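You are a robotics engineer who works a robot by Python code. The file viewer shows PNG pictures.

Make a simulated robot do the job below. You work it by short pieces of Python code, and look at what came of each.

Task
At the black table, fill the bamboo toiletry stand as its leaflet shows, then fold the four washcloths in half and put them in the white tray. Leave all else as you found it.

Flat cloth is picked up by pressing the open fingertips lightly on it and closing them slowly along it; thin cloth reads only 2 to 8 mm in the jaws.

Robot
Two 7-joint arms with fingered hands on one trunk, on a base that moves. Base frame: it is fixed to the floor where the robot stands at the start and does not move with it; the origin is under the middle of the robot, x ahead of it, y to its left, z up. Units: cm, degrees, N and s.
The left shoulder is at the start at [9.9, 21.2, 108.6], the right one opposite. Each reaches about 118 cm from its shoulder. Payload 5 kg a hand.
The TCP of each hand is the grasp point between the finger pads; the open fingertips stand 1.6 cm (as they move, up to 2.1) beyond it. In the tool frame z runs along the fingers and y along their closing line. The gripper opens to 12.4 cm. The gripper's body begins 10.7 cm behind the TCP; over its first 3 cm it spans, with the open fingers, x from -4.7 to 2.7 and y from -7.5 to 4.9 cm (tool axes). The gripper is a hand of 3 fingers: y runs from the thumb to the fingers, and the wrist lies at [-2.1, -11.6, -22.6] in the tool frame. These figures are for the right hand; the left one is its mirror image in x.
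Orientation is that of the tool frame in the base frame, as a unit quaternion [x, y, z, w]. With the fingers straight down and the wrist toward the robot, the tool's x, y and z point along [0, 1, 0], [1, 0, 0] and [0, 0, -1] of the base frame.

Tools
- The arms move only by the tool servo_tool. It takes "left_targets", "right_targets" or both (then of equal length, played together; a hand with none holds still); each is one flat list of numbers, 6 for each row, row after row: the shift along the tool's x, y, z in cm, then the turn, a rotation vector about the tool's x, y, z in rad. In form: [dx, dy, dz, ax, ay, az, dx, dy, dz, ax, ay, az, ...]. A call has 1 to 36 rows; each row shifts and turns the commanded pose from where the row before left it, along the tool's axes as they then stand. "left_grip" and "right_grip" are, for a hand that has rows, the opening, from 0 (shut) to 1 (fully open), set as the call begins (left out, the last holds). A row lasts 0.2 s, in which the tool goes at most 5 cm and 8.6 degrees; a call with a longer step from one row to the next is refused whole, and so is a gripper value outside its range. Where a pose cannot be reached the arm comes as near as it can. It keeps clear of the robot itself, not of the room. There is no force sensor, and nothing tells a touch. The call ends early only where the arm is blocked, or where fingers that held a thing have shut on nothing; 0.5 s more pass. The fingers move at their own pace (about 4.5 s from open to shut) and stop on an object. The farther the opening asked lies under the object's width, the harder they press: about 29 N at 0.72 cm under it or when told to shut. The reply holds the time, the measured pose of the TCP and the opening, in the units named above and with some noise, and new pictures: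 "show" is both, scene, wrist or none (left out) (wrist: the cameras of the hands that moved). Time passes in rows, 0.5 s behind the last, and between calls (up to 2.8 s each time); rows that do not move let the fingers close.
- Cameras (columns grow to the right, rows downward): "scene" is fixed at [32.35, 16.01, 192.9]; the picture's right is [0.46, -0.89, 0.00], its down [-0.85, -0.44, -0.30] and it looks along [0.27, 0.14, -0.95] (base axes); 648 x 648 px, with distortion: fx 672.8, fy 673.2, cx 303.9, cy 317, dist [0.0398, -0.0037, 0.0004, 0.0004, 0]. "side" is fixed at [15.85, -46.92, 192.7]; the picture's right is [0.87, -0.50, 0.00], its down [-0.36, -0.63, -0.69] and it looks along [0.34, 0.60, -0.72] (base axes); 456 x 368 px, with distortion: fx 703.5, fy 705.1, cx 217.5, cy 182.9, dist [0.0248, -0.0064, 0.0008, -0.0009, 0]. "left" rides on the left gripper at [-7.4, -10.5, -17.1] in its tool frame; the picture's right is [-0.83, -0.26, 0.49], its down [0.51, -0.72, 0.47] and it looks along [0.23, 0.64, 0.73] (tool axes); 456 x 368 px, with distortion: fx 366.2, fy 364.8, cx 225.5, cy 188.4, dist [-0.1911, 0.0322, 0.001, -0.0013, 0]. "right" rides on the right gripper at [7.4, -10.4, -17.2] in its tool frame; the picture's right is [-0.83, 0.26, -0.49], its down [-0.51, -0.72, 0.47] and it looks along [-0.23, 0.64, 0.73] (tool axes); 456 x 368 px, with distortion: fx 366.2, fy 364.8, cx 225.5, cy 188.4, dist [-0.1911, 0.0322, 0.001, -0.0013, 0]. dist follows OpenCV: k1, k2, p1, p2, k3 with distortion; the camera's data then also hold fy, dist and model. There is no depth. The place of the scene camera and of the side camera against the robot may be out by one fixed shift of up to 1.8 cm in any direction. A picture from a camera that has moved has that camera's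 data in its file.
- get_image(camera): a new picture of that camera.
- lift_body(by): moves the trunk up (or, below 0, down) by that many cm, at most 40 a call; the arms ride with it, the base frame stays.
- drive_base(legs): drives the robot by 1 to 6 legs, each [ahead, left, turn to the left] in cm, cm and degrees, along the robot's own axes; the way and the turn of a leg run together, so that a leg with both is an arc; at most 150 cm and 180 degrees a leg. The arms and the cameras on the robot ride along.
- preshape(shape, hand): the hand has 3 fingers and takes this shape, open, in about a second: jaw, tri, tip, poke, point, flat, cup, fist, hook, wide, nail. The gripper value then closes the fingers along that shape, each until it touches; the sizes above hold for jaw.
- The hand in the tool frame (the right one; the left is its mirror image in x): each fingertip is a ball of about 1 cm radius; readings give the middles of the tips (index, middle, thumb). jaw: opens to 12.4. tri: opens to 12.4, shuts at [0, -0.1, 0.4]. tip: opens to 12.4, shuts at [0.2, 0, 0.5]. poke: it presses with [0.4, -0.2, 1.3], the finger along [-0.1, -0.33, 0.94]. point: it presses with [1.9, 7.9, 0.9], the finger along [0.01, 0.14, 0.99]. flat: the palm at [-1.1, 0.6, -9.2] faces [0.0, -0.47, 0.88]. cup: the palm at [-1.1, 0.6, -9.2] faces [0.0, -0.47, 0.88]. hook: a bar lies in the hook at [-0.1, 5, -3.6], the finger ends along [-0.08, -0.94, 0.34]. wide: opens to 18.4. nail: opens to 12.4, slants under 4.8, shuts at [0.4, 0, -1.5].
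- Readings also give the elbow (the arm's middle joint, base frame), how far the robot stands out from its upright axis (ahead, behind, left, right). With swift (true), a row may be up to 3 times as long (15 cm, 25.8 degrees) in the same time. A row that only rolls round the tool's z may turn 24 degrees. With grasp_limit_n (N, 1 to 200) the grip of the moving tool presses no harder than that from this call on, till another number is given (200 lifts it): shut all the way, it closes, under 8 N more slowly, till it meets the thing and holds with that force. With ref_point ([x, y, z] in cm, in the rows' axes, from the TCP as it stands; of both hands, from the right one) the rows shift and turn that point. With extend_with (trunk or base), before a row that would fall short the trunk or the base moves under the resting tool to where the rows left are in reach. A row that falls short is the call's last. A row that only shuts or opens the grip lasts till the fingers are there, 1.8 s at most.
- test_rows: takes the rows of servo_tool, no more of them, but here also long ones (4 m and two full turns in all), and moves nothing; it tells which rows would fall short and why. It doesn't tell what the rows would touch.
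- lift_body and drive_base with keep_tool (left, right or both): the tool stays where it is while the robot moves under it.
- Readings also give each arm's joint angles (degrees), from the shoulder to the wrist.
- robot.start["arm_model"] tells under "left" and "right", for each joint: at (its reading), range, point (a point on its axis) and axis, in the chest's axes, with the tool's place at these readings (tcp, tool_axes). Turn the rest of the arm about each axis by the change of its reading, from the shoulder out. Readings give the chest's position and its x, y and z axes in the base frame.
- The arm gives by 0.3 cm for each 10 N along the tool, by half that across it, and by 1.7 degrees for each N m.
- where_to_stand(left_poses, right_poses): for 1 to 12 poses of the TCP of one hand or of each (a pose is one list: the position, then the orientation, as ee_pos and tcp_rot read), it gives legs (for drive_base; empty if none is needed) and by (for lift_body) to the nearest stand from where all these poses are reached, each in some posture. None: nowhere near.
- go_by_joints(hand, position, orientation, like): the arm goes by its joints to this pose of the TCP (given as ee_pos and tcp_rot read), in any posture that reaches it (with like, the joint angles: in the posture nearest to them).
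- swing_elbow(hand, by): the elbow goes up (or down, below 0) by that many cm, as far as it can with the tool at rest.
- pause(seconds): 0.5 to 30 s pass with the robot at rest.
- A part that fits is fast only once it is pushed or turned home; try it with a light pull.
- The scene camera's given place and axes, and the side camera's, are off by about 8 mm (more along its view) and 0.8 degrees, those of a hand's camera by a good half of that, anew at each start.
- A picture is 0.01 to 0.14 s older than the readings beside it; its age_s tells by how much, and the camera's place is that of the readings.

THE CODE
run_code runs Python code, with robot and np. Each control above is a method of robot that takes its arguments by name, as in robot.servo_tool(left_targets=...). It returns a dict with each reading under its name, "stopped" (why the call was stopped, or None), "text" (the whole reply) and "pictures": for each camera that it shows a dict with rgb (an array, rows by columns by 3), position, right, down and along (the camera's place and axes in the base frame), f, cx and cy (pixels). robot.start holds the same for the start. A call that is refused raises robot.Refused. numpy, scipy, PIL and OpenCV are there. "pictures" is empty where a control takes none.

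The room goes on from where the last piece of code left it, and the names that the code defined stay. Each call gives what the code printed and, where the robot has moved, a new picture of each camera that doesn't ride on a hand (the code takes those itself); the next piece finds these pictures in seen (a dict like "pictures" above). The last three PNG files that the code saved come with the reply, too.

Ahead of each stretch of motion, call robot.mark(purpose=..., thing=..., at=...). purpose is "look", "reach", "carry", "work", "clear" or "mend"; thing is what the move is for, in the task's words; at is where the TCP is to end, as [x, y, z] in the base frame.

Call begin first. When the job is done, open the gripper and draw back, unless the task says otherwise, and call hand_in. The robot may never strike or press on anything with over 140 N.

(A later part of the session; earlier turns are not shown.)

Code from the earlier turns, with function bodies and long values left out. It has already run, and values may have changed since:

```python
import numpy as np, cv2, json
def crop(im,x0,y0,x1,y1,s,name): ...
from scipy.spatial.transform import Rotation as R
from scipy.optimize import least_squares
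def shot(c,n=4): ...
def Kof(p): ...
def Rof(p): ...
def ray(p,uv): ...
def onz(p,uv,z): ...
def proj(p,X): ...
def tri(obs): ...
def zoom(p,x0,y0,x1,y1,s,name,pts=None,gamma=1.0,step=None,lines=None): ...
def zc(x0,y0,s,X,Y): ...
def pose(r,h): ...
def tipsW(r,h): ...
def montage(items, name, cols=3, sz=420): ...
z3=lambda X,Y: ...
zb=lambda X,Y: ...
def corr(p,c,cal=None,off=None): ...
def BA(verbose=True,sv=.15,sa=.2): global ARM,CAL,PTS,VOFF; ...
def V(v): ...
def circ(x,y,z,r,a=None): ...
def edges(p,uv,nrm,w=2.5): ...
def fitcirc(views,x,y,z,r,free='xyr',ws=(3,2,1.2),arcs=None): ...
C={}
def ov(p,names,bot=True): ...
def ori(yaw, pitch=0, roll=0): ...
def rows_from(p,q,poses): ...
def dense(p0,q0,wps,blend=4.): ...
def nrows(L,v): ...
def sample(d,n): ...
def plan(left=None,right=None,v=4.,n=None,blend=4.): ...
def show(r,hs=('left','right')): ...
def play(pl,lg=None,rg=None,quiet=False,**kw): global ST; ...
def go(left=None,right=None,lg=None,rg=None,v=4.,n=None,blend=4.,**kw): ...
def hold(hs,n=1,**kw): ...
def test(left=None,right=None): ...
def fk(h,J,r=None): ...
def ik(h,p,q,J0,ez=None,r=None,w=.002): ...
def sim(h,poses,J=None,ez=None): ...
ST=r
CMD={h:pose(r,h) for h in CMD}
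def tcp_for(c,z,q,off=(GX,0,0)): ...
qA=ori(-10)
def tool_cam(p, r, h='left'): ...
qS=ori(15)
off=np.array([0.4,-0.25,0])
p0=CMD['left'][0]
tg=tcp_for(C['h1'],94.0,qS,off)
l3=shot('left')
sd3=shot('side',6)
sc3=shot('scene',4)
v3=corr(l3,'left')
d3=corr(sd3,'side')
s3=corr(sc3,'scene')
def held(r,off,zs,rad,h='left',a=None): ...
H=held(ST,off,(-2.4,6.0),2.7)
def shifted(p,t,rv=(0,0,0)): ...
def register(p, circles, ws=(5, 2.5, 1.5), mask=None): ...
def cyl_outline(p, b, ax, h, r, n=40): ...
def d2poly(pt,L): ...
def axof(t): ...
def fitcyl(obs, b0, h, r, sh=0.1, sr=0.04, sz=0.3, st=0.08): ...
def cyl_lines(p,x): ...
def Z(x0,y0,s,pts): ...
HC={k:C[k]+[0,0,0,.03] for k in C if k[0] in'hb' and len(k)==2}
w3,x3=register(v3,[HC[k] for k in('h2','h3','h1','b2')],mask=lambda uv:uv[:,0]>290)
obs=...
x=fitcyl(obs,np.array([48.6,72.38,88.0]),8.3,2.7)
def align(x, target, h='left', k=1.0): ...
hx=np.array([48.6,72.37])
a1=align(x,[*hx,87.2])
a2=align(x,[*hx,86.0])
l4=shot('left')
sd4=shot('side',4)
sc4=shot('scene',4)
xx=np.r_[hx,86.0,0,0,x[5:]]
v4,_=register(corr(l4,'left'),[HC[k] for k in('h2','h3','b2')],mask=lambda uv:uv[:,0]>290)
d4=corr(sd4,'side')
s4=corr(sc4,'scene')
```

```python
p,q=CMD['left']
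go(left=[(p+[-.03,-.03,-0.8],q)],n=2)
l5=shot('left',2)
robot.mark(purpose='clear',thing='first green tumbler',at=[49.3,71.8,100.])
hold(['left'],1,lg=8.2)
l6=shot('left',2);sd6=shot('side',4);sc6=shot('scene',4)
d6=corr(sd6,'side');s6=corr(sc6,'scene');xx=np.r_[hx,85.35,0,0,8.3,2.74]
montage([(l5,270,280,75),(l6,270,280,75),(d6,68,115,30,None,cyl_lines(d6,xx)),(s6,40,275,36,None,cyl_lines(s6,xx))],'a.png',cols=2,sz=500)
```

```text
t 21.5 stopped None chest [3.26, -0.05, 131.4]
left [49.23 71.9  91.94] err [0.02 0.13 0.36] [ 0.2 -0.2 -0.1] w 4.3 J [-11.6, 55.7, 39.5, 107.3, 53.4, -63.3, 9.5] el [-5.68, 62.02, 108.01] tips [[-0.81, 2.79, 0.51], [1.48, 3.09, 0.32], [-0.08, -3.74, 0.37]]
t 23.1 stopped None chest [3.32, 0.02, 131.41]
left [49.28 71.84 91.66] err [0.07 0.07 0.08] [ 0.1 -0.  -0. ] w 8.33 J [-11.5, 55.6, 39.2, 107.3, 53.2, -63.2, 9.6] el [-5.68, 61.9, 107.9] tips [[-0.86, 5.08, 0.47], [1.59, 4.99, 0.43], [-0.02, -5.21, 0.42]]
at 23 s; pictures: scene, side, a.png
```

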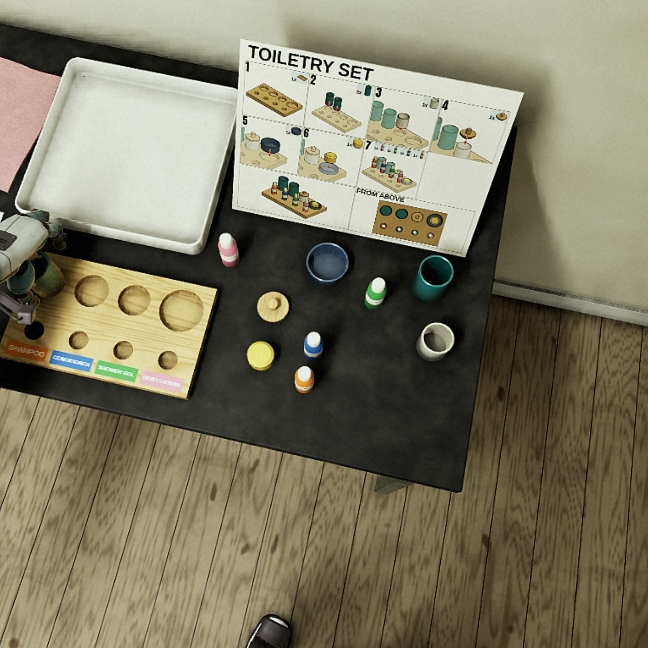

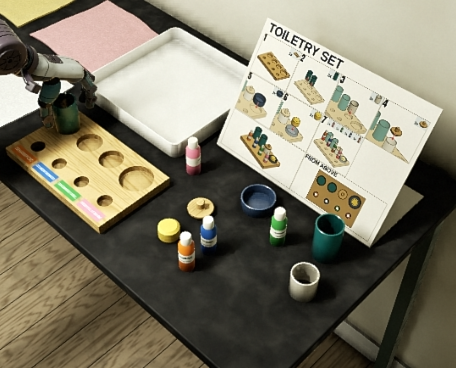

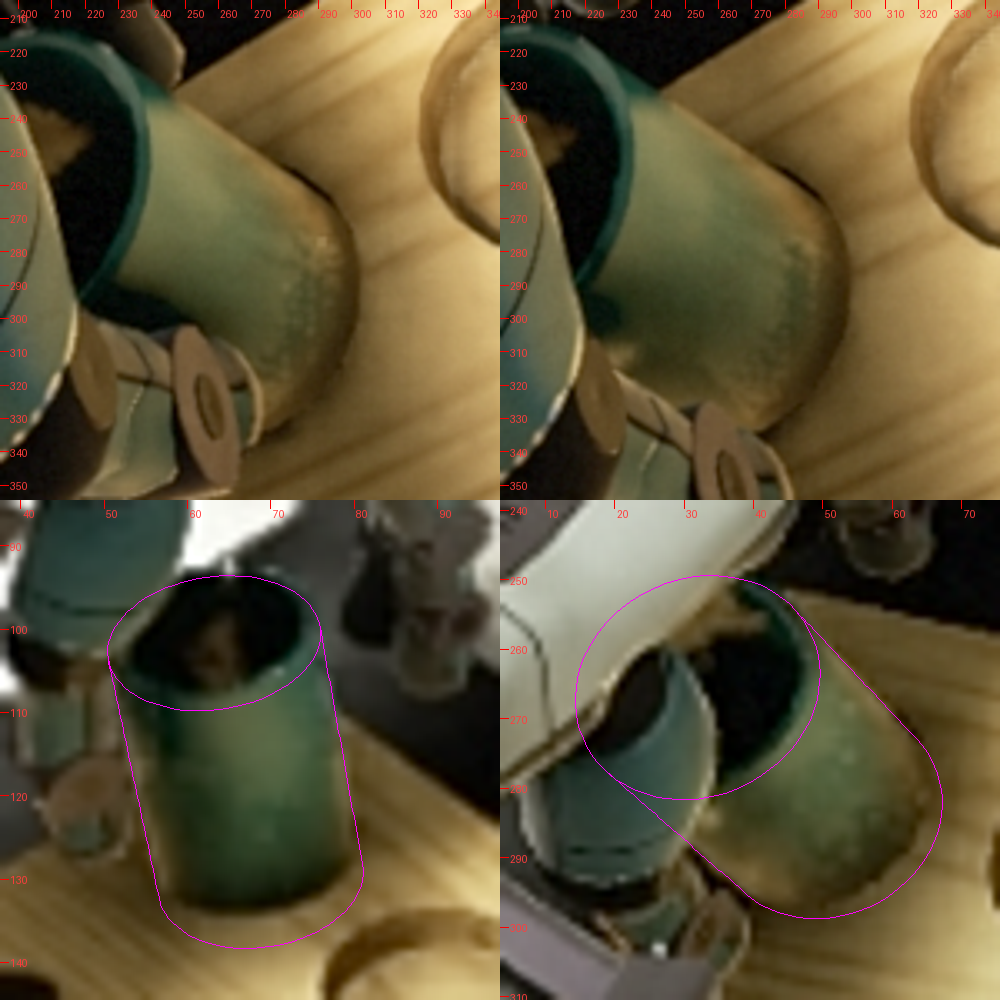

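```python
p,q=CMD['left']
OFF=np.array([0.4,-0.3,0])
qB=ori(-5)
tg=tcp_for(C['cupB'],97.0,qB,OFF)
robot.mark(purpose='reach',thing='second green tumbler',at=[float(tg[0]),float(tg[1]),91.])
go(left=[(p+[0,0,9.5],q),(tg+[-3,5,5],qB),(tg,qB)],v=4,blend=4,lg=8.2)
l7=shot('left');v7=corr(l7,'left')
c,e=fitcirc([v7],*C['cupB'][:2],93.4,2.76,'xyz',ws=(5,3,1.5));print(c.round(2),e,C['cupB'].round(2))
zoom(v7,150,130,400,368,4,'a.png',gamma=.55,lines=[proj(v7,circ(*c))])
```

```text
t 28.7 stopped None chest [3.32, 0.05, 131.37]
left [78.63 15.29 97.04] err [0.07 0.21 0.04] [0.2 0.1 0.1] w 8.33 J [-48.0, 143.9, 45.7, 102.6, 57.4, -41.3, 81.6] el [43.51, 47.32, 143.1] tips [[-0.86, 5.08, 0.47], [1.54, 5.15, 0.53], [-0.02, -5.21, 0.42]]
[78.58 15.26 92.68  2.76] 0.5665711702711662 [78.29 15.51 93.1   2.76]
at 29 s; pictures: scene, side, a.png
```

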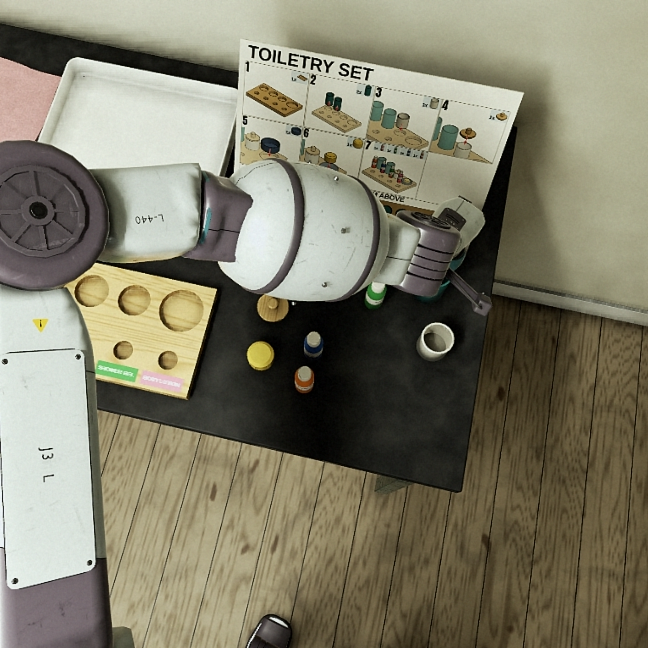

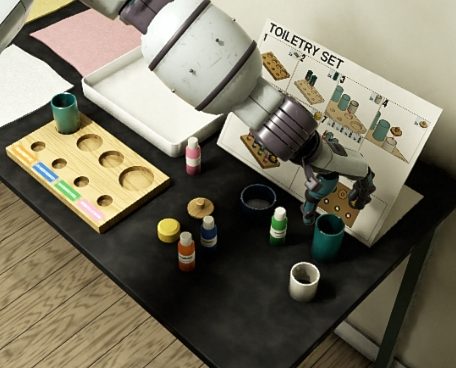

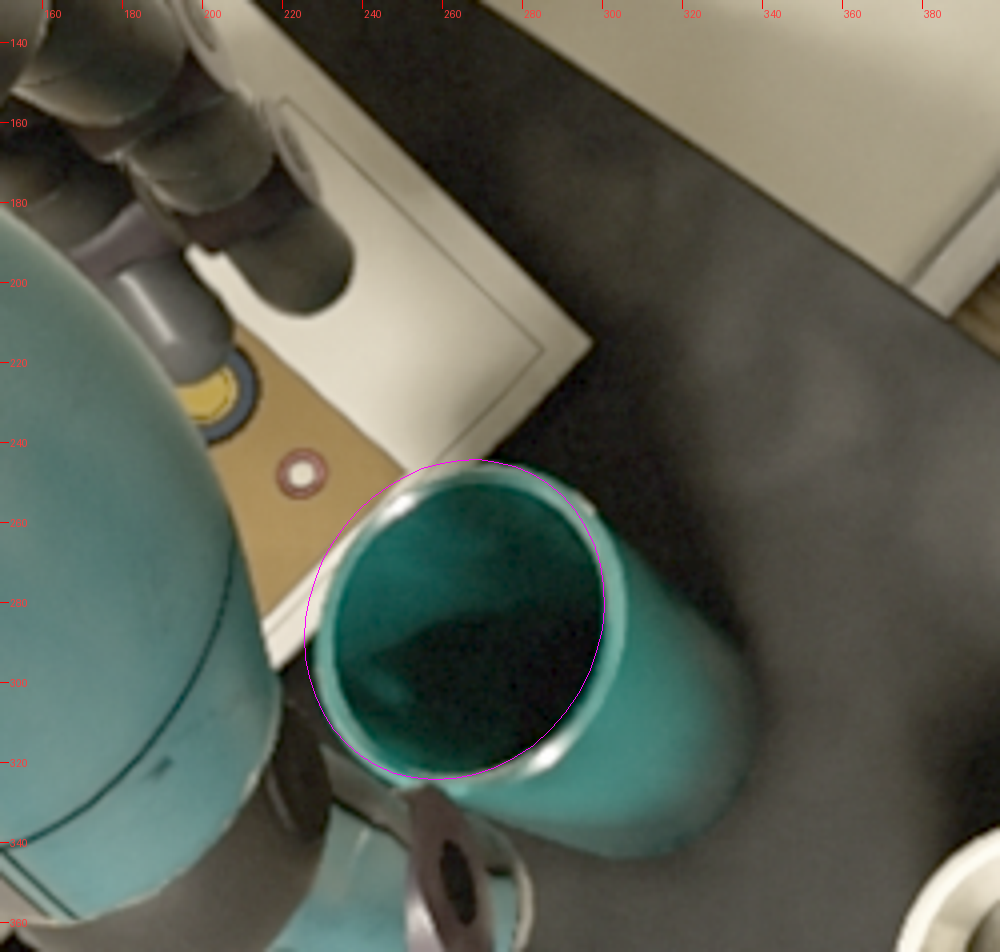

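```python
obs=[(v7,'rim',Z(150,130,4,[(626,600),(620,545),(590,497),(540,468),(480,461),(380,500),(330,575),(315,660),(340,740),(400,780),(470,790),(560,762),(611,680)]),.7),
(v7,'out',Z(150,130,4,[(760,700),(745,780),(700,835),(620,857),(520,835),(680,600)]),1.5)]
x=fitcyl(obs,np.array([78.3,15.5,84.9]),8.3,2.74,st=.005,sz=.3)
c=x[:2]
go(left=[(tcp_for(c,91.0,qB,OFF),qB)],lg=7.4,v=2.5)
hold(['left'],1,lg=0,grasp_limit_n=15)
```

```text
bottom [78.01 14.88 85.03] +- [0.12 0.08 0.26] tilt deg [ 0.  -0.1] +- [0.3 0.3] h,r [8.31 2.77] rms 0.92
t 30.1 stopped None chest [3.33, -0.0, 131.37]
left [78.36 14.62 91.01] err [0.09 0.16 0.01] [0.2 0.1 0.1] w 7.53 J [-54.0, 145.2, 45.9, 100.8, 50.1, -40.5, 87.1] el [45.1, 46.4, 139.18] tips [[-0.89, 4.73, 0.42], [1.56, 4.66, 0.45], [-0.01, -4.77, 0.42]]
t 32.0 stopped None chest [3.33, 0.01, 131.37]
left [78.39 14.59 91.03] err [0.12 0.13 0.03] [0.2 0.1 0.1] w 4.41 J [-54.0, 145.2, 46.0, 100.8, 50.1, -40.5, 87.1] el [45.11, 46.32, 139.2] tips [[-0.9, 3.11, 0.44], [1.63, 3.1, 0.5], [0.04, -3.58, 0.46]]
at 32 s; pictures: scene, side
```

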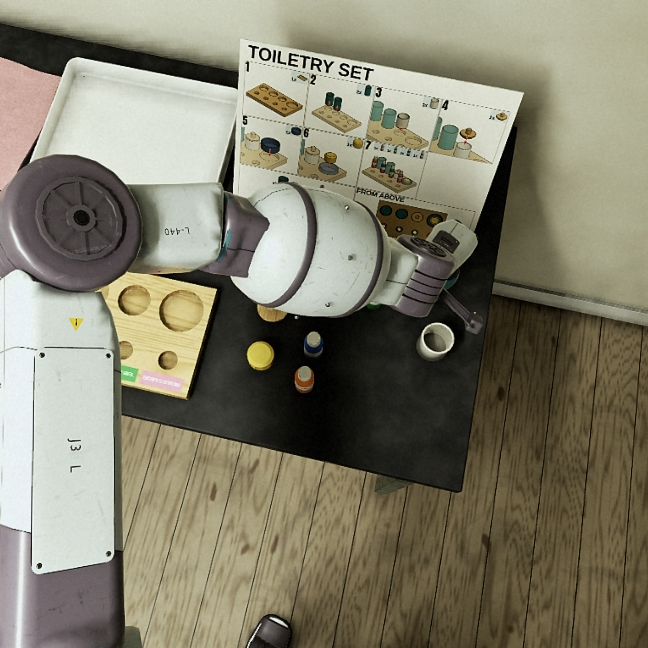

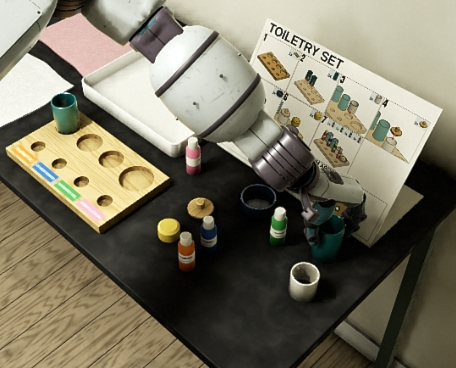

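```python
p0=CMD['left'][0]
tg=tcp_for(C['h2'],94.2,qS,[0.35,-0.2,0])
robot.mark(purpose='carry',thing='second green tumbler',at=[float(tg[0]),float(tg[1]),92.1])
go(left=[(p0+[-1,0,12],qB),(tg+[3,-6,8.5],qS),(tg+[0,0,3],qS),(tg,qS)],v=4,blend=5)
def look(regs=None,mask=None):
    global vL,vD,vS,rawL
    rawL=shot('left');vD=corr(shot('side',5),'side');vS=corr(shot('scene',4),'scene');vL=corr(rawL,'left')
    if regs: vL,_=register(shifted(vL,np.array([0,0,-.5])),[HC[k] for k in regs],mask=mask)
look(('h3','h4','b3','b2'),lambda uv:uv[:,0]>310)
xx=np.r_[C['h2'][:2],87.7,0,0,8.3,2.75]
zoom(vL,170,170,456,368,4,'a.png',gamma=.7,lines=[proj(vL,circ(*HC[k])) for k in('h3','h4','b3')]+cyl_lines(vL,xx))
zoom(vD,50,80,150,170,9,'b.png',gamma=.7,lines=cyl_lines(vD,xx))
zoom(vS,30,230,130,330,9,'c.png',gamma=.7,lines=cyl_lines(vS,xx))
```

```text
t 36.6 stopped None chest [3.28, -0.02, 131.5]
left [50.94 64.88 94.32] err [0.06 0.1  0.12] [ 0.2 -0.1 -0. ] w 4.44 J [-24.3, 65.8, 41.5, 113.8, 56.7, -57.8, 26.0] el [-5.09, 65.81, 116.51] tips [[-0.9, 3.11, 0.44], [1.43, 3.08, 0.55], [0.03, -3.74, 0.39]]
reg [0.05 0.18 0.05] [-0.11  0.08  0.38] n 102 med 0.21
at 37 s; pictures: scene, side, a.png, b.png, c.png
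```

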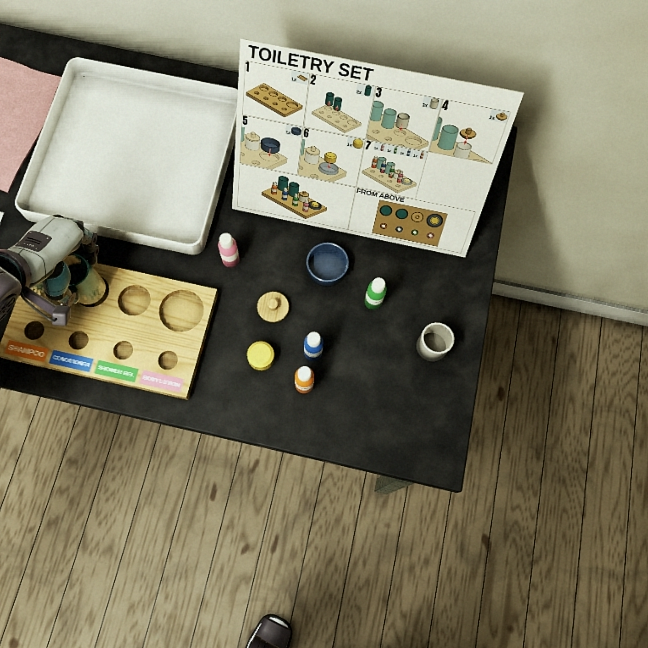

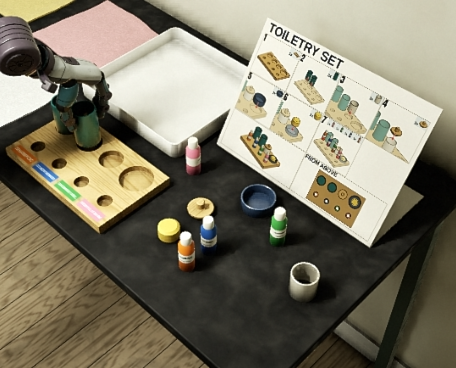

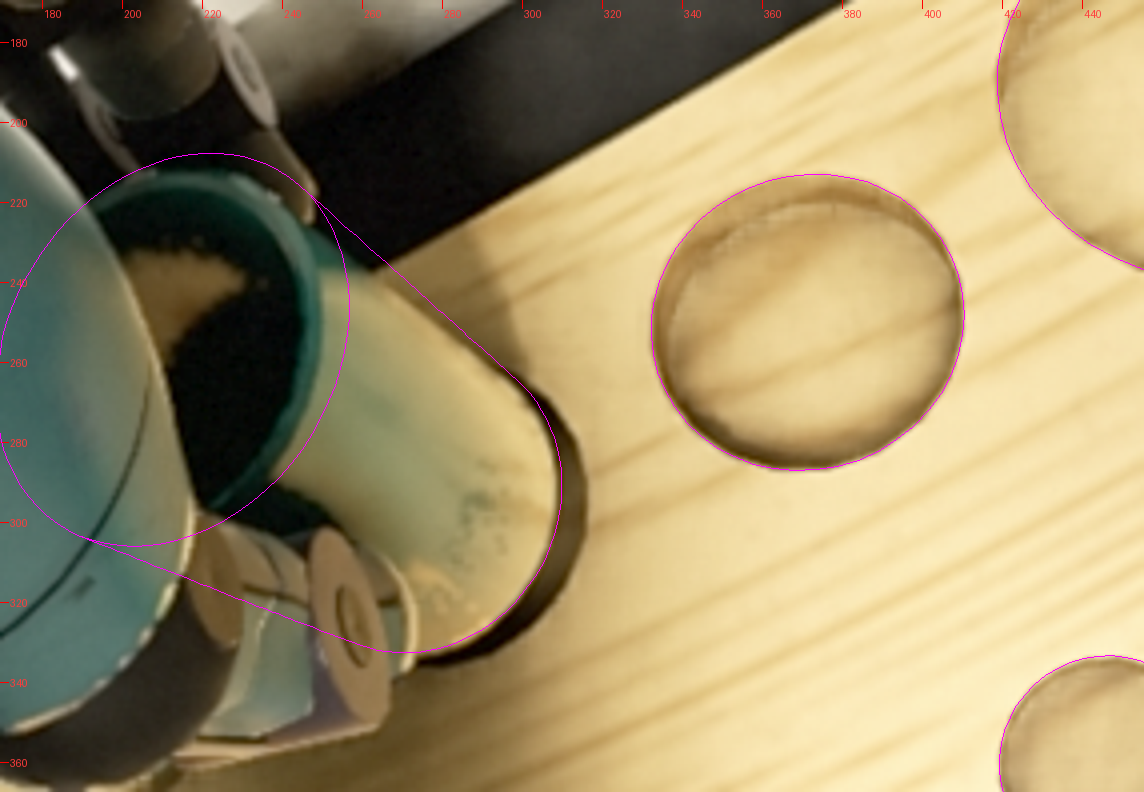

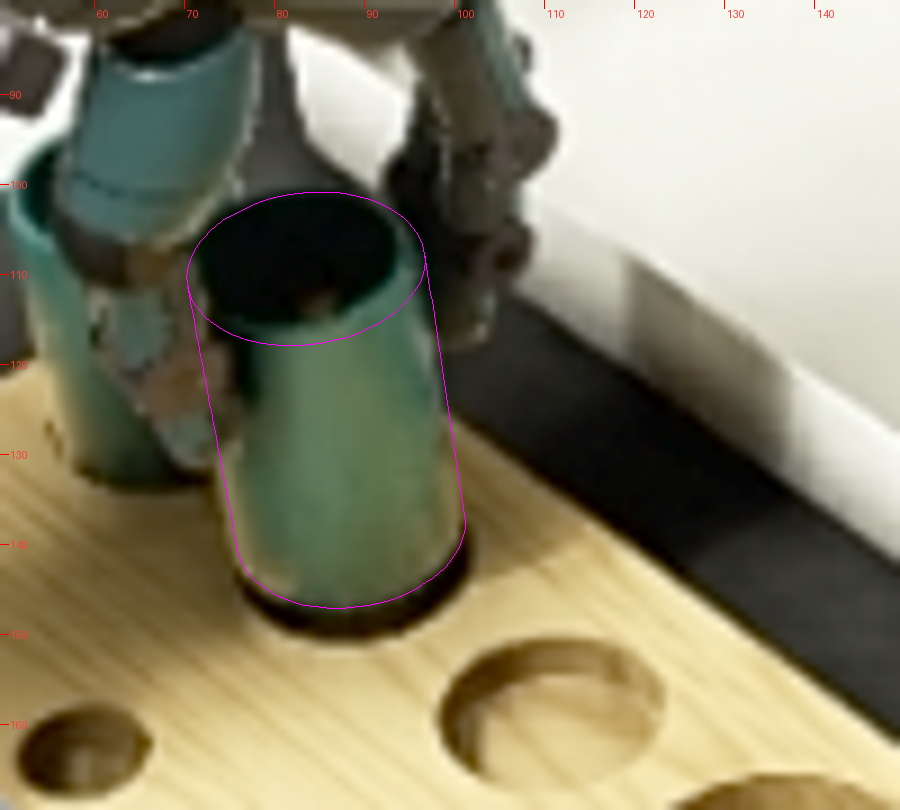

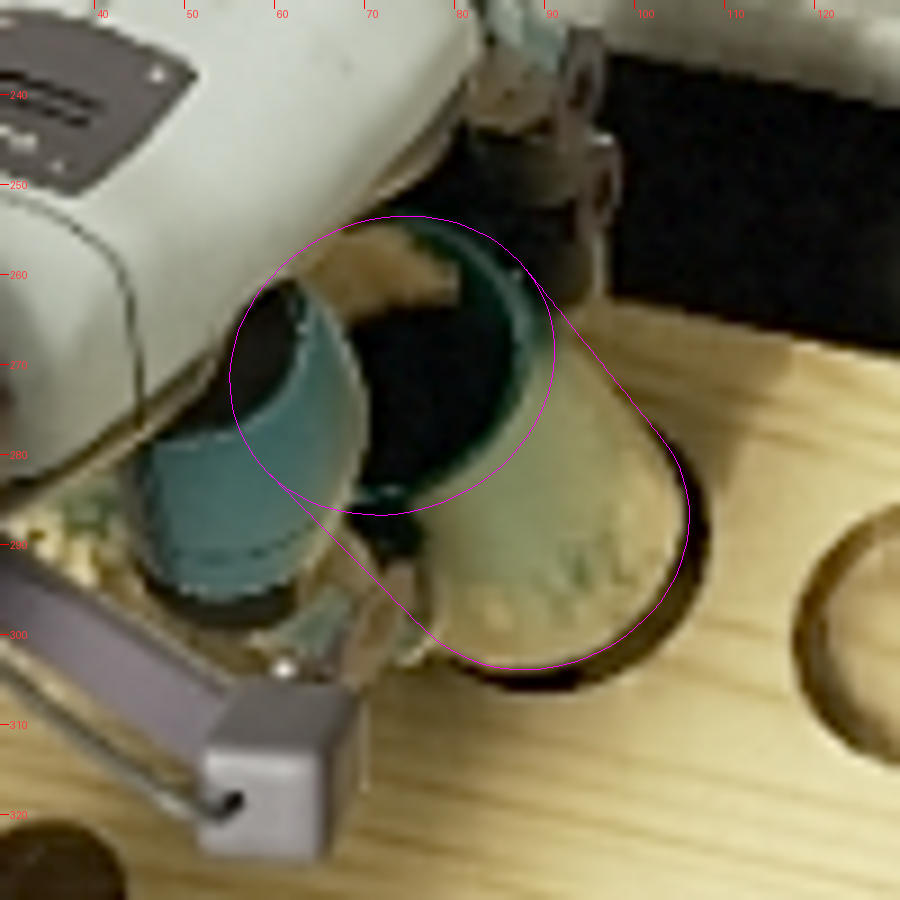

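```python
obs=[(vL,'rim',Z(170,170,4,[(130,183),(190,168),(250,180),(295,225),(319,290),(318,360),(295,430)]),1),
(vL,'out',Z(170,170,4,[(335,240),(400,292),(470,352),(520,397),(549,440),(558,490),(550,550),(520,602),(480,636),(435,652)]),.7),
(vD,'rim',Z(50,80,9,[(300,192),(240,210),(360,198)]),.6),
(vD,'out',Z(50,80,9,[(447,420),(462,510),(220,490),(236,555),(280,595),(340,607),(405,588),(450,550)]),.6),
(vS,'out',Z(30,230,9,[(570,325),(620,388),(668,455),(686,520),(672,585),(635,630),(580,660),(520,669),(465,657)]),.5),
(vS,'rim',Z(30,230,9,[(420,218),(480,245),(525,295)]),.6)]
x=fitcyl(obs,np.array([*C['h2'][:2],87.8]),8.3,2.74)
hx=C['h2'][:2]+[-.04,-.06]
go(left=[align(x,[*hx,87.2]),align(x,[*hx,85.3])],v=.8,blend=.3)
l8=shot('left',2);d8=corr(shot('side',3),'side');xx=np.r_[C['h2'][:2],85.5,0,0,8.3,2.74]
montage([(l8,270,280,75),(d8,88,130,30,None,cyl_lines(d8,xx))],'a.png',cols=2,sz=500)
```

```text
bottom [50.53 65.11 87.6 ] +- [0.04 0.06 0.11] tilt deg [0.1 2.2] +- [0.4 0.4] h,r [8.28 2.74] rms 0.65
t 38.1 stopped None chest [3.26, -0.02, 131.51]
left [50.92 64.53 92.2 ] err [0.03 0.1  0.31] [-0.3  0.  -0. ] w 4.44 J [-23.9, 65.9, 38.2, 114.1, 52.4, -56.1, 28.2] el [-5.0, 65.73, 116.2] tips [[-0.9, 3.11, 0.44], [1.43, 3.08, 0.55], [0.03, -3.74, 0.39]]
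at 38 s; pictures: scene, side, a.png
```

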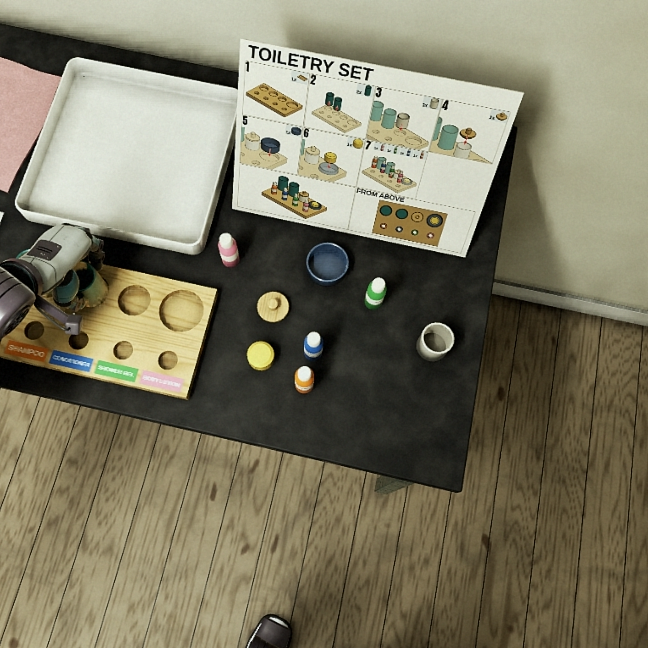

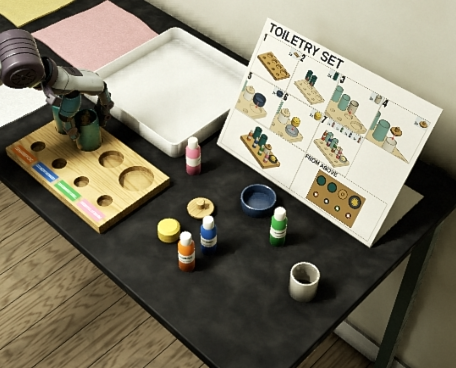

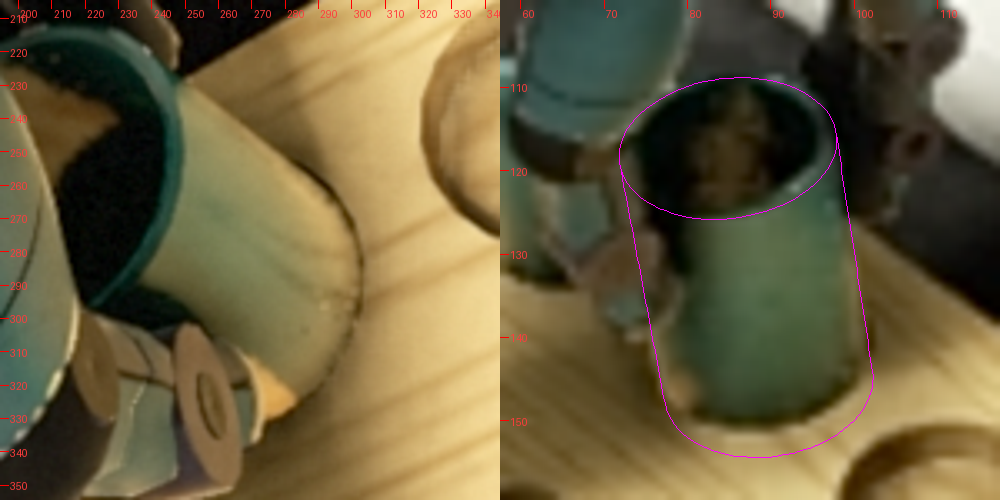

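```python
p,q=CMD['left']
robot.mark(purpose='clear',thing='second green tumbler',at=[float(p[0]),float(p[1]),100.])
hold(['left'],1,lg=7.8,quiet=True)
qJ=ori(-5)
tg=tcp_for(C['jar'][:2]+[-.15,-.3],94.2,qJ,OFF)
robot.mark(purpose='reach',thing='white jar',at=[float(tg[0]),float(tg[1]),88.6])
go(left=[(p+[0,0,9.5],q),(tg+[-1,3,7],qJ),(tg,qJ)],v=4,blend=4)
look()
xx=np.r_[C['jar'][:2],84.9,0,0,5.2,2.6]
zoom(vL,170,170,400,368,4,'a.png',gamma=.7,lines=cyl_lines(vL,xx))
```

```text
t 44.3 stopped None chest [3.27, -0.01, 131.39]
left [69.49  9.85 94.23] err [0.06 0.1  0.03] [-0.2  0.   0.1] w 7.8 J [-51.4, 143.7, 48.5, 115.3, 45.4, -51.2, 96.4] el [44.12, 47.3, 141.0] tips [[-0.79, 4.67, 0.52], [1.62, 4.84, 0.5], [-0.07, -5.07, 0.5]]
at 44 s; pictures: scene, side, a.png
```

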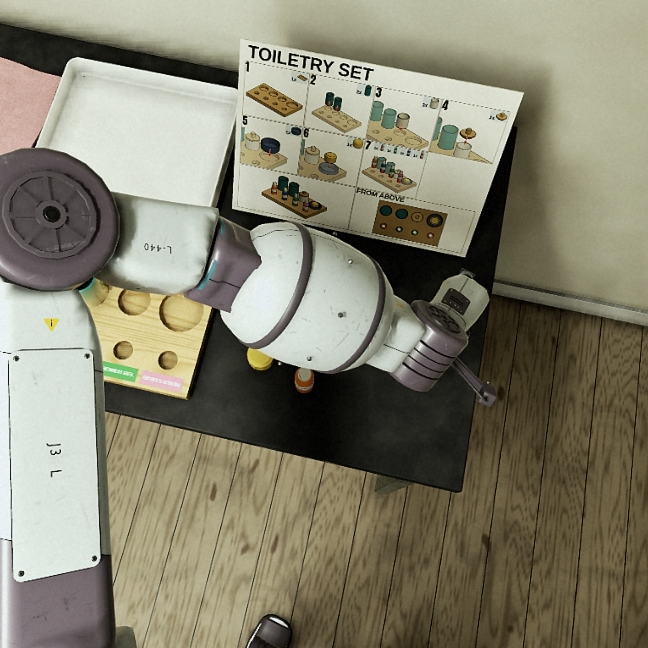

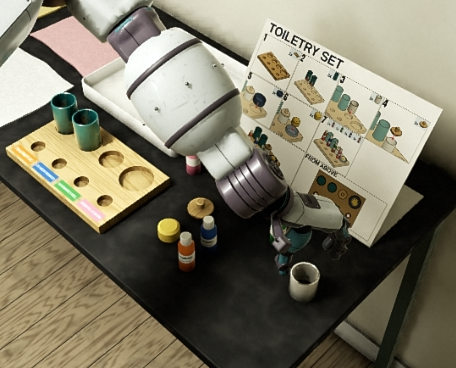

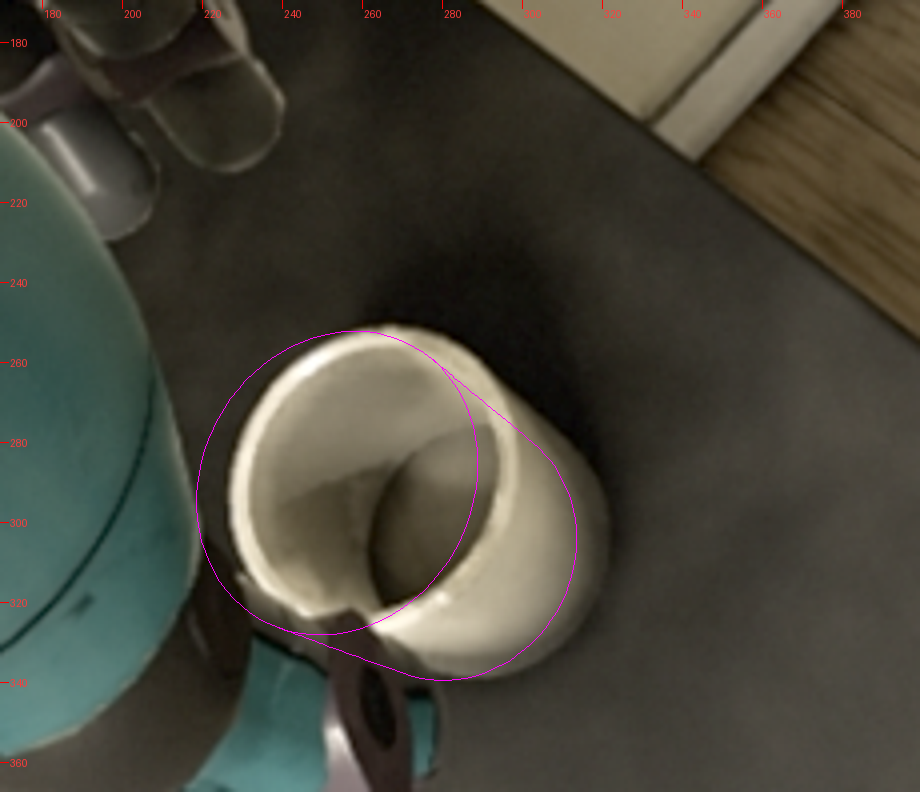

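```python
obs=[(vL,'rim',Z(170,170,4,[(385,324),(440,337),(490,382),(516,450),(505,525),(465,585),(310,348),(255,410),(229,490),(243,565)]),.7),
(vL,'out',Z(170,170,4,[(550,428),(595,480),(609,535),(595,605),(550,655),(490,677)]),1.2)]
x=fitcyl(obs,np.array([69.3,10.2,85.0]),5.2,2.6,st=.005,sz=.3)
c=x[:2]
go(left=[(tcp_for(c,88.7,qJ,OFF),qJ)],lg=7.2,v=2.5)
hold(['left'],1,lg=0,grasp_limit_n=15)
if 3.8<ST['left_gripper_width']<5:
    p0=CMD['left'][0]
    tg=tcp_for(C['h3'],91.9,qS,[0.3,-0.25,0])
    robot.mark(purpose='carry',thing='white jar',at=[float(tg[0]),float(tg[1]),89.8])
    go(left=[(p0+[0,0,12.5],qJ),(tg+[3,-7,9],qS),(tg+[0,0,3],qS),(tg,qS)],v=4,blend=5)
    look(('h4','b4','b3'),lambda uv:uv[:,0]>310)
    xx=np.r_[C['h3'][:2],87.7,0,0,x[5:]]
    zoom(vL,170,170,456,368,4,'a.png',gamma=.9,lines=[proj(vL,circ(*HC[k])) for k in('h4','b4','h3')]+cyl_lines(vL,xx))
    zoom(vD,70,100,160,180,10,'b.png',gamma=.9,lines=cyl_lines(vD,xx))
    zoom(vS,80,245,170,335,10,'c.png',gamma=.9,lines=cyl_lines(vS,xx))
```

```text
bottom [69.    9.89 84.97] +- [0.1  0.07 0.23] tilt deg [-0. -0.] +- [0.3 0.3] h,r [5.2 2.6] rms 0.38
t 45.6 stopped None chest [3.28, -0.0, 131.38]
left [69.45  9.6  88.69] err [ 0.19  0.13 -0.01] [-0.1  0.1  0.2] w 7.31 J [-57.1, 145.1, 48.1, 112.8, 39.3, -50.7, 100.1] el [45.5, 46.31, 137.28] tips [[-0.91, 4.46, 0.5], [1.56, 4.61, 0.47], [0.01, -4.71, 0.36]]
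t 47.5 stopped None chest [3.29, -0.0, 131.38]
left [69.44  9.6  88.68] err [ 0.18  0.13 -0.02] [-0.2  0.   0.1] w 4.23 J [-57.1, 145.1, 48.1, 112.8, 39.3, -50.8, 100.1] el [45.51, 46.41, 137.2] tips [[-0.97, 2.86, 0.5], [1.55, 3.01, 0.37], [-0.05, -3.44, 0.25]]
t 52.0 stopped None chest [3.27, 0.01, 131.4]
left [52.87 57.83 91.92] err [0.   0.12 0.02] [ 0.  -0.3 -0.1] w 4.23 J [-25.0, 72.3, 33.3, 118.7, 48.7, -54.5, 42.0] el [-1.7, 67.39, 119.69] tips [[-0.88, 2.77, 0.54], [1.55, 3.01, 0.37], [-0.05, -3.44, 0.25]]
reg [0.09 0.25 0.1 ] [-0.12  0.06  0.44] n 78 med 0.24
at 52 s; pictures: scene, side, a.png, b.png, c.png
```

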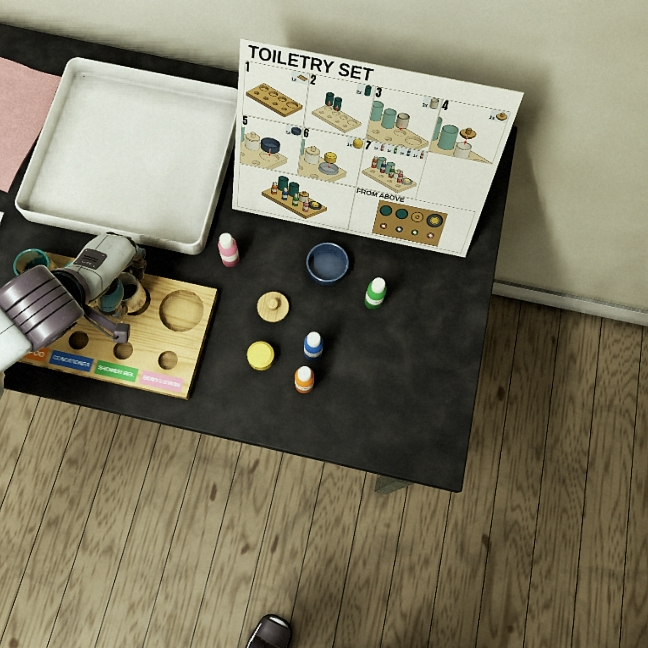

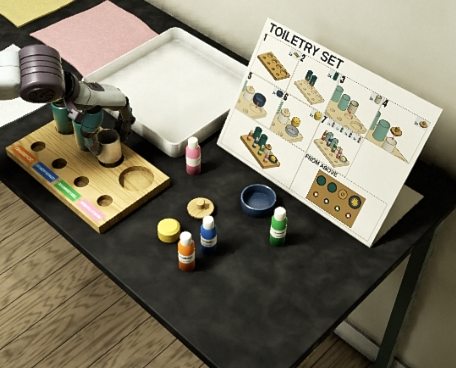

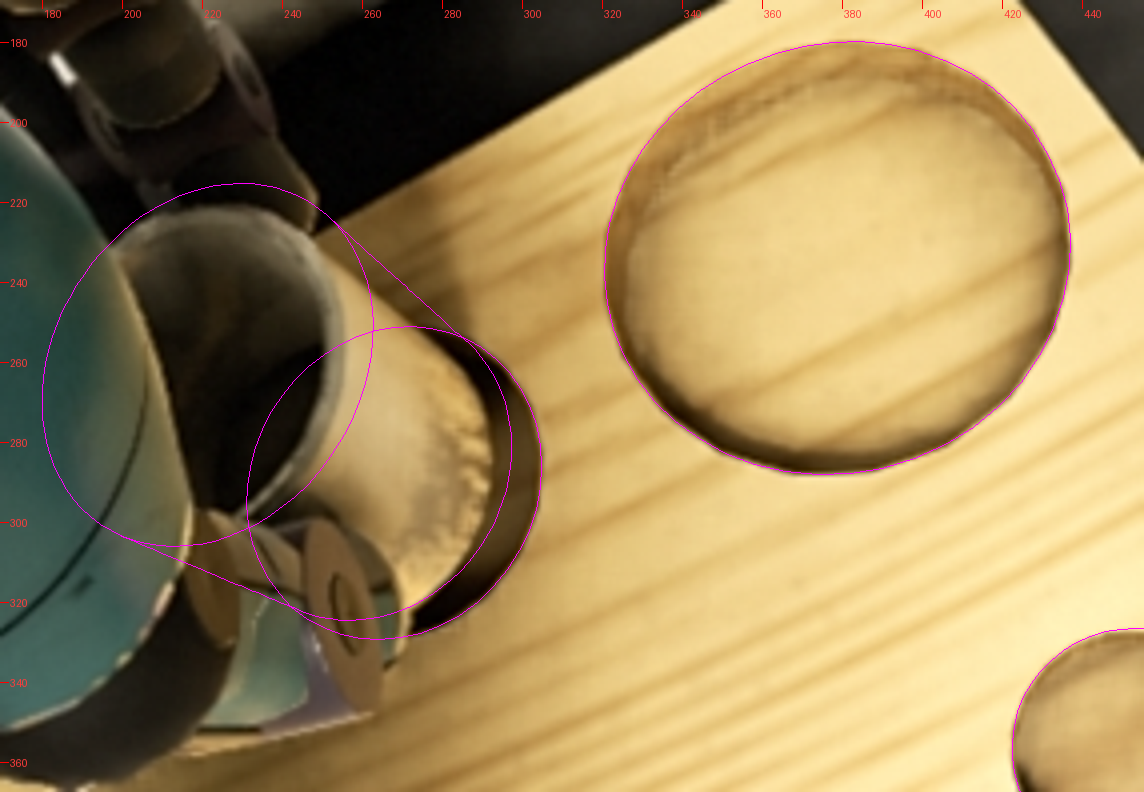

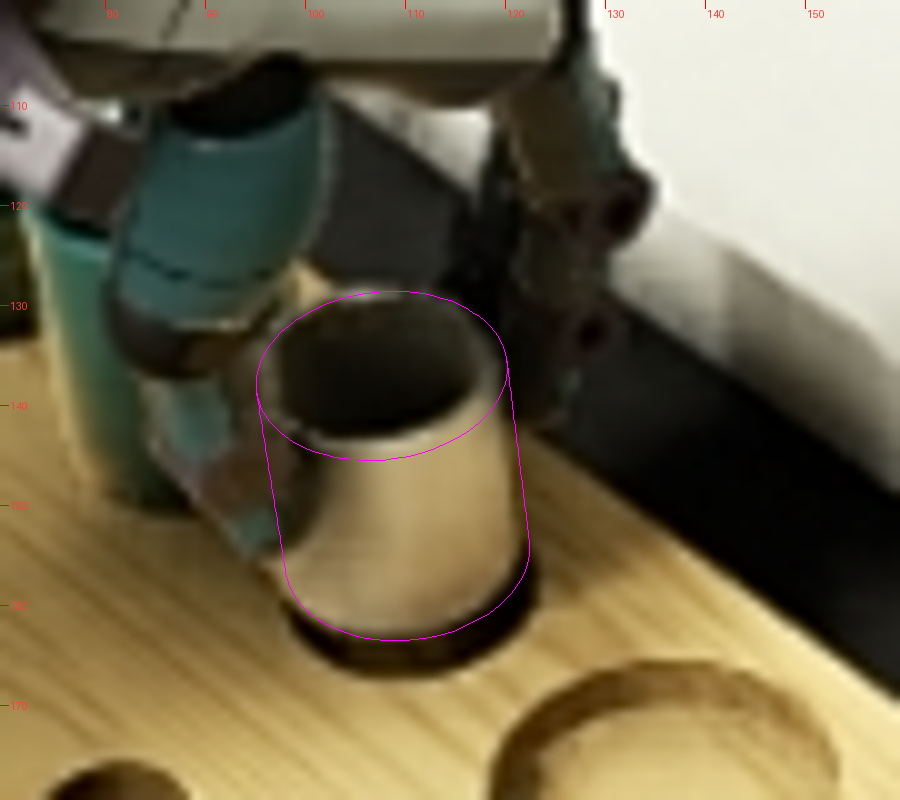

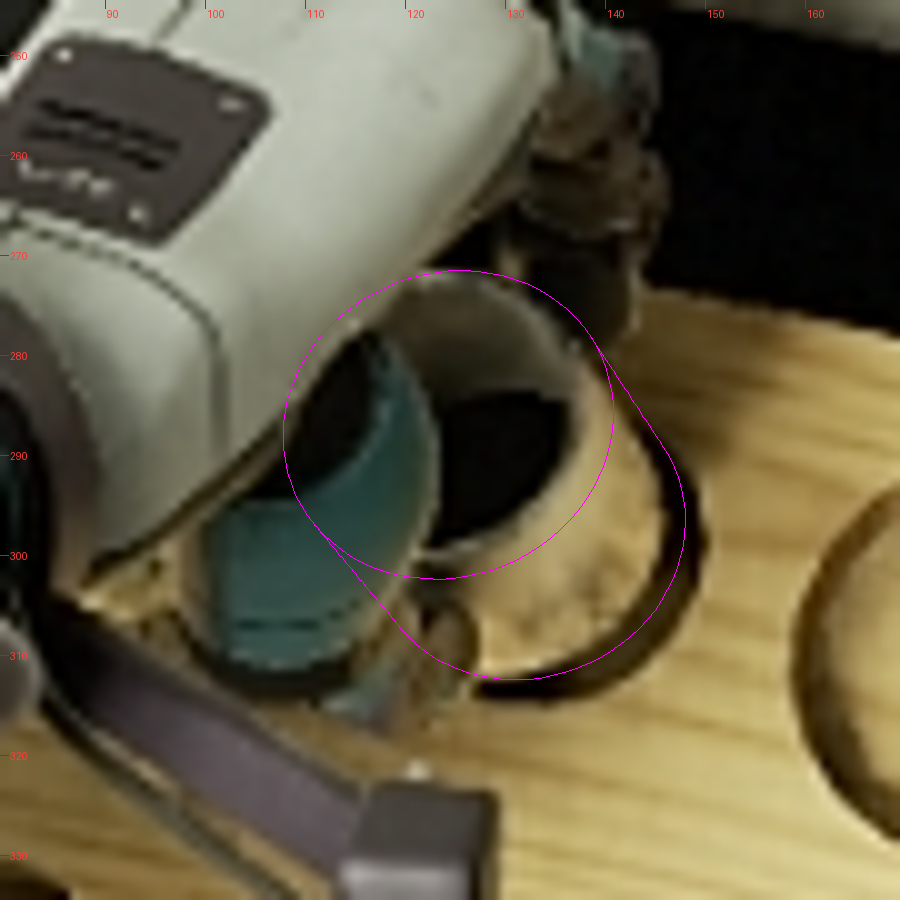

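```python
obs=[(vL,'rim',Z(170,170,4,[(150,220),(215,204),(280,218),(325,265),(345,330),(336,405),(300,470)]),1),
(vL,'out',Z(170,170,4,[(350,272),(410,322),(455,368),(484,415),(493,470),(482,530),(452,578),(420,603)]),.7),
(vD,'rim',Z(70,100,10,[(370,289),(470,415),(400,452)]),.7),
(vD,'out',Z(70,100,10,[(505,440),(516,520),(505,580),(455,622),(385,637),(320,622),(285,590)]),.6),
(vS,'out',Z(80,245,10,[(595,380),(640,450),(662,510),(655,570),(620,630),(560,667),(500,677)]),.5),
(vS,'rim',Z(80,245,10,[(430,270),(490,280),(545,315)]),.6)]
x=fitcyl(obs,np.array([*C['h3'][:2],87.7]),5.2,2.6)
hx=C['h3'][:2]+[-.04,-.04]
go(left=[align(x,[*hx,87.2]),align(x,[*hx,85.35])],v=.8,blend=.3)
l8=shot('left',2);d8=corr(shot('side',3),'side');xx=np.r_[C['h3'][:2],85.5,0,0,5.2,2.6]
montage([(l8,270,280,75),(d8,110,150,30,None,cyl_lines(d8,xx))],'a.png',cols=2,sz=500)
```

```text
bottom [52.37 58.27 87.55] +- [0.05 0.06 0.11] tilt deg [0.9 0.9] +- [0.7 0.5] h,r [5.21 2.57] rms 0.45
t 53.3 stopped None chest [3.28, -0.0, 131.4]
left [52.93 57.39 89.85] err [-0.    0.13  0.15] [ 0. -0. -0.] w 4.23 J [-25.0, 73.1, 29.8, 118.6, 44.5, -51.9, 45.6] el [-1.31, 67.5, 119.89] tips [[-0.88, 2.77, 0.54], [1.55, 3.01, 0.37], [-0.05, -3.44, 0.25]]
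at 53 s; pictures: scene, side, a.png
```

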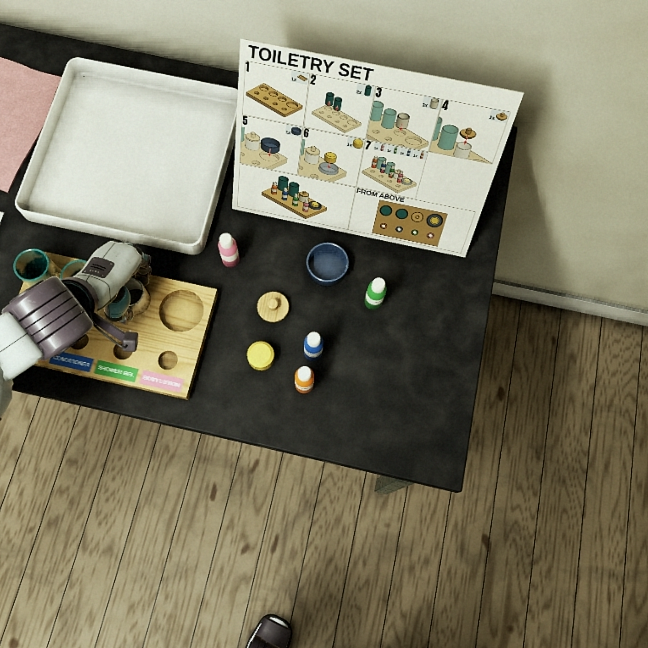

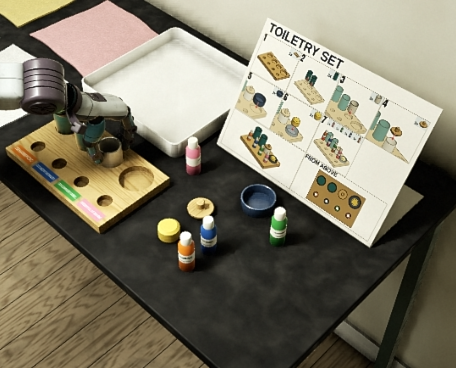

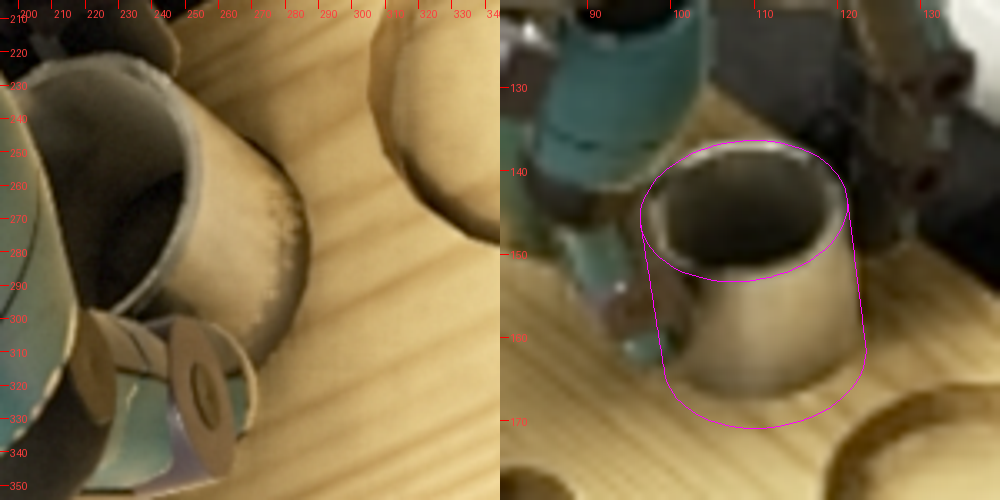

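```python
p,q=CMD['left']
robot.mark(purpose='clear',thing='white jar',at=[float(p[0]),float(p[1]),98.])
hold(['left'],1,lg=7.2,quiet=True)
qL=ori(15)
OFFK=np.array([0.35,-0.15,0])
tg=tcp_for(np.array([62.83,37.1])+[-.2,-.35],91.0,qL,OFFK)
robot.mark(purpose='reach',thing='wooden lid of the jar',at=[float(tg[0]),float(tg[1]),87.4])
pl=plan(left=[(p+[0,0,9],q),(tg+[-1,0,8],qL),(tg,qL)],v=4,blend=4)['left']
play({'left':pl[:4]},quiet=True) if False else None
play({'left':pl},lg=7.2)
look()
xx=np.r_[62.82,37.12,85.1,0,0,.45,2.7];xk=np.r_[62.82,37.12,85.5,0,0,1.8,.75]
zoom(vL,170,170,400,368,5,'a.png',gamma=.8,lines=cyl_lines(vL,xx)+cyl_lines(vL,xk))
zoom(vD,165,160,245,235,10,'b.png',gamma=.8,pts=proj(vD,tipsW(ST,'left')))
```

```text
t 57.8 stopped None chest [3.26, -0.01, 131.42]
left [62.91 36.53 91.05] err [0.04 0.08 0.05] [ 0.  -0.2 -0. ] w 7.14 J [-43.3, 116.0, 33.6, 121.8, 36.6, -52.0, 97.1] el [26.91, 63.3, 138.2] tips [[-0.88, 4.46, 0.49], [1.52, 4.66, 0.54], [0.06, -4.75, 0.46]]
at 58 s; pictures: scene, side, a.png, b.png
```

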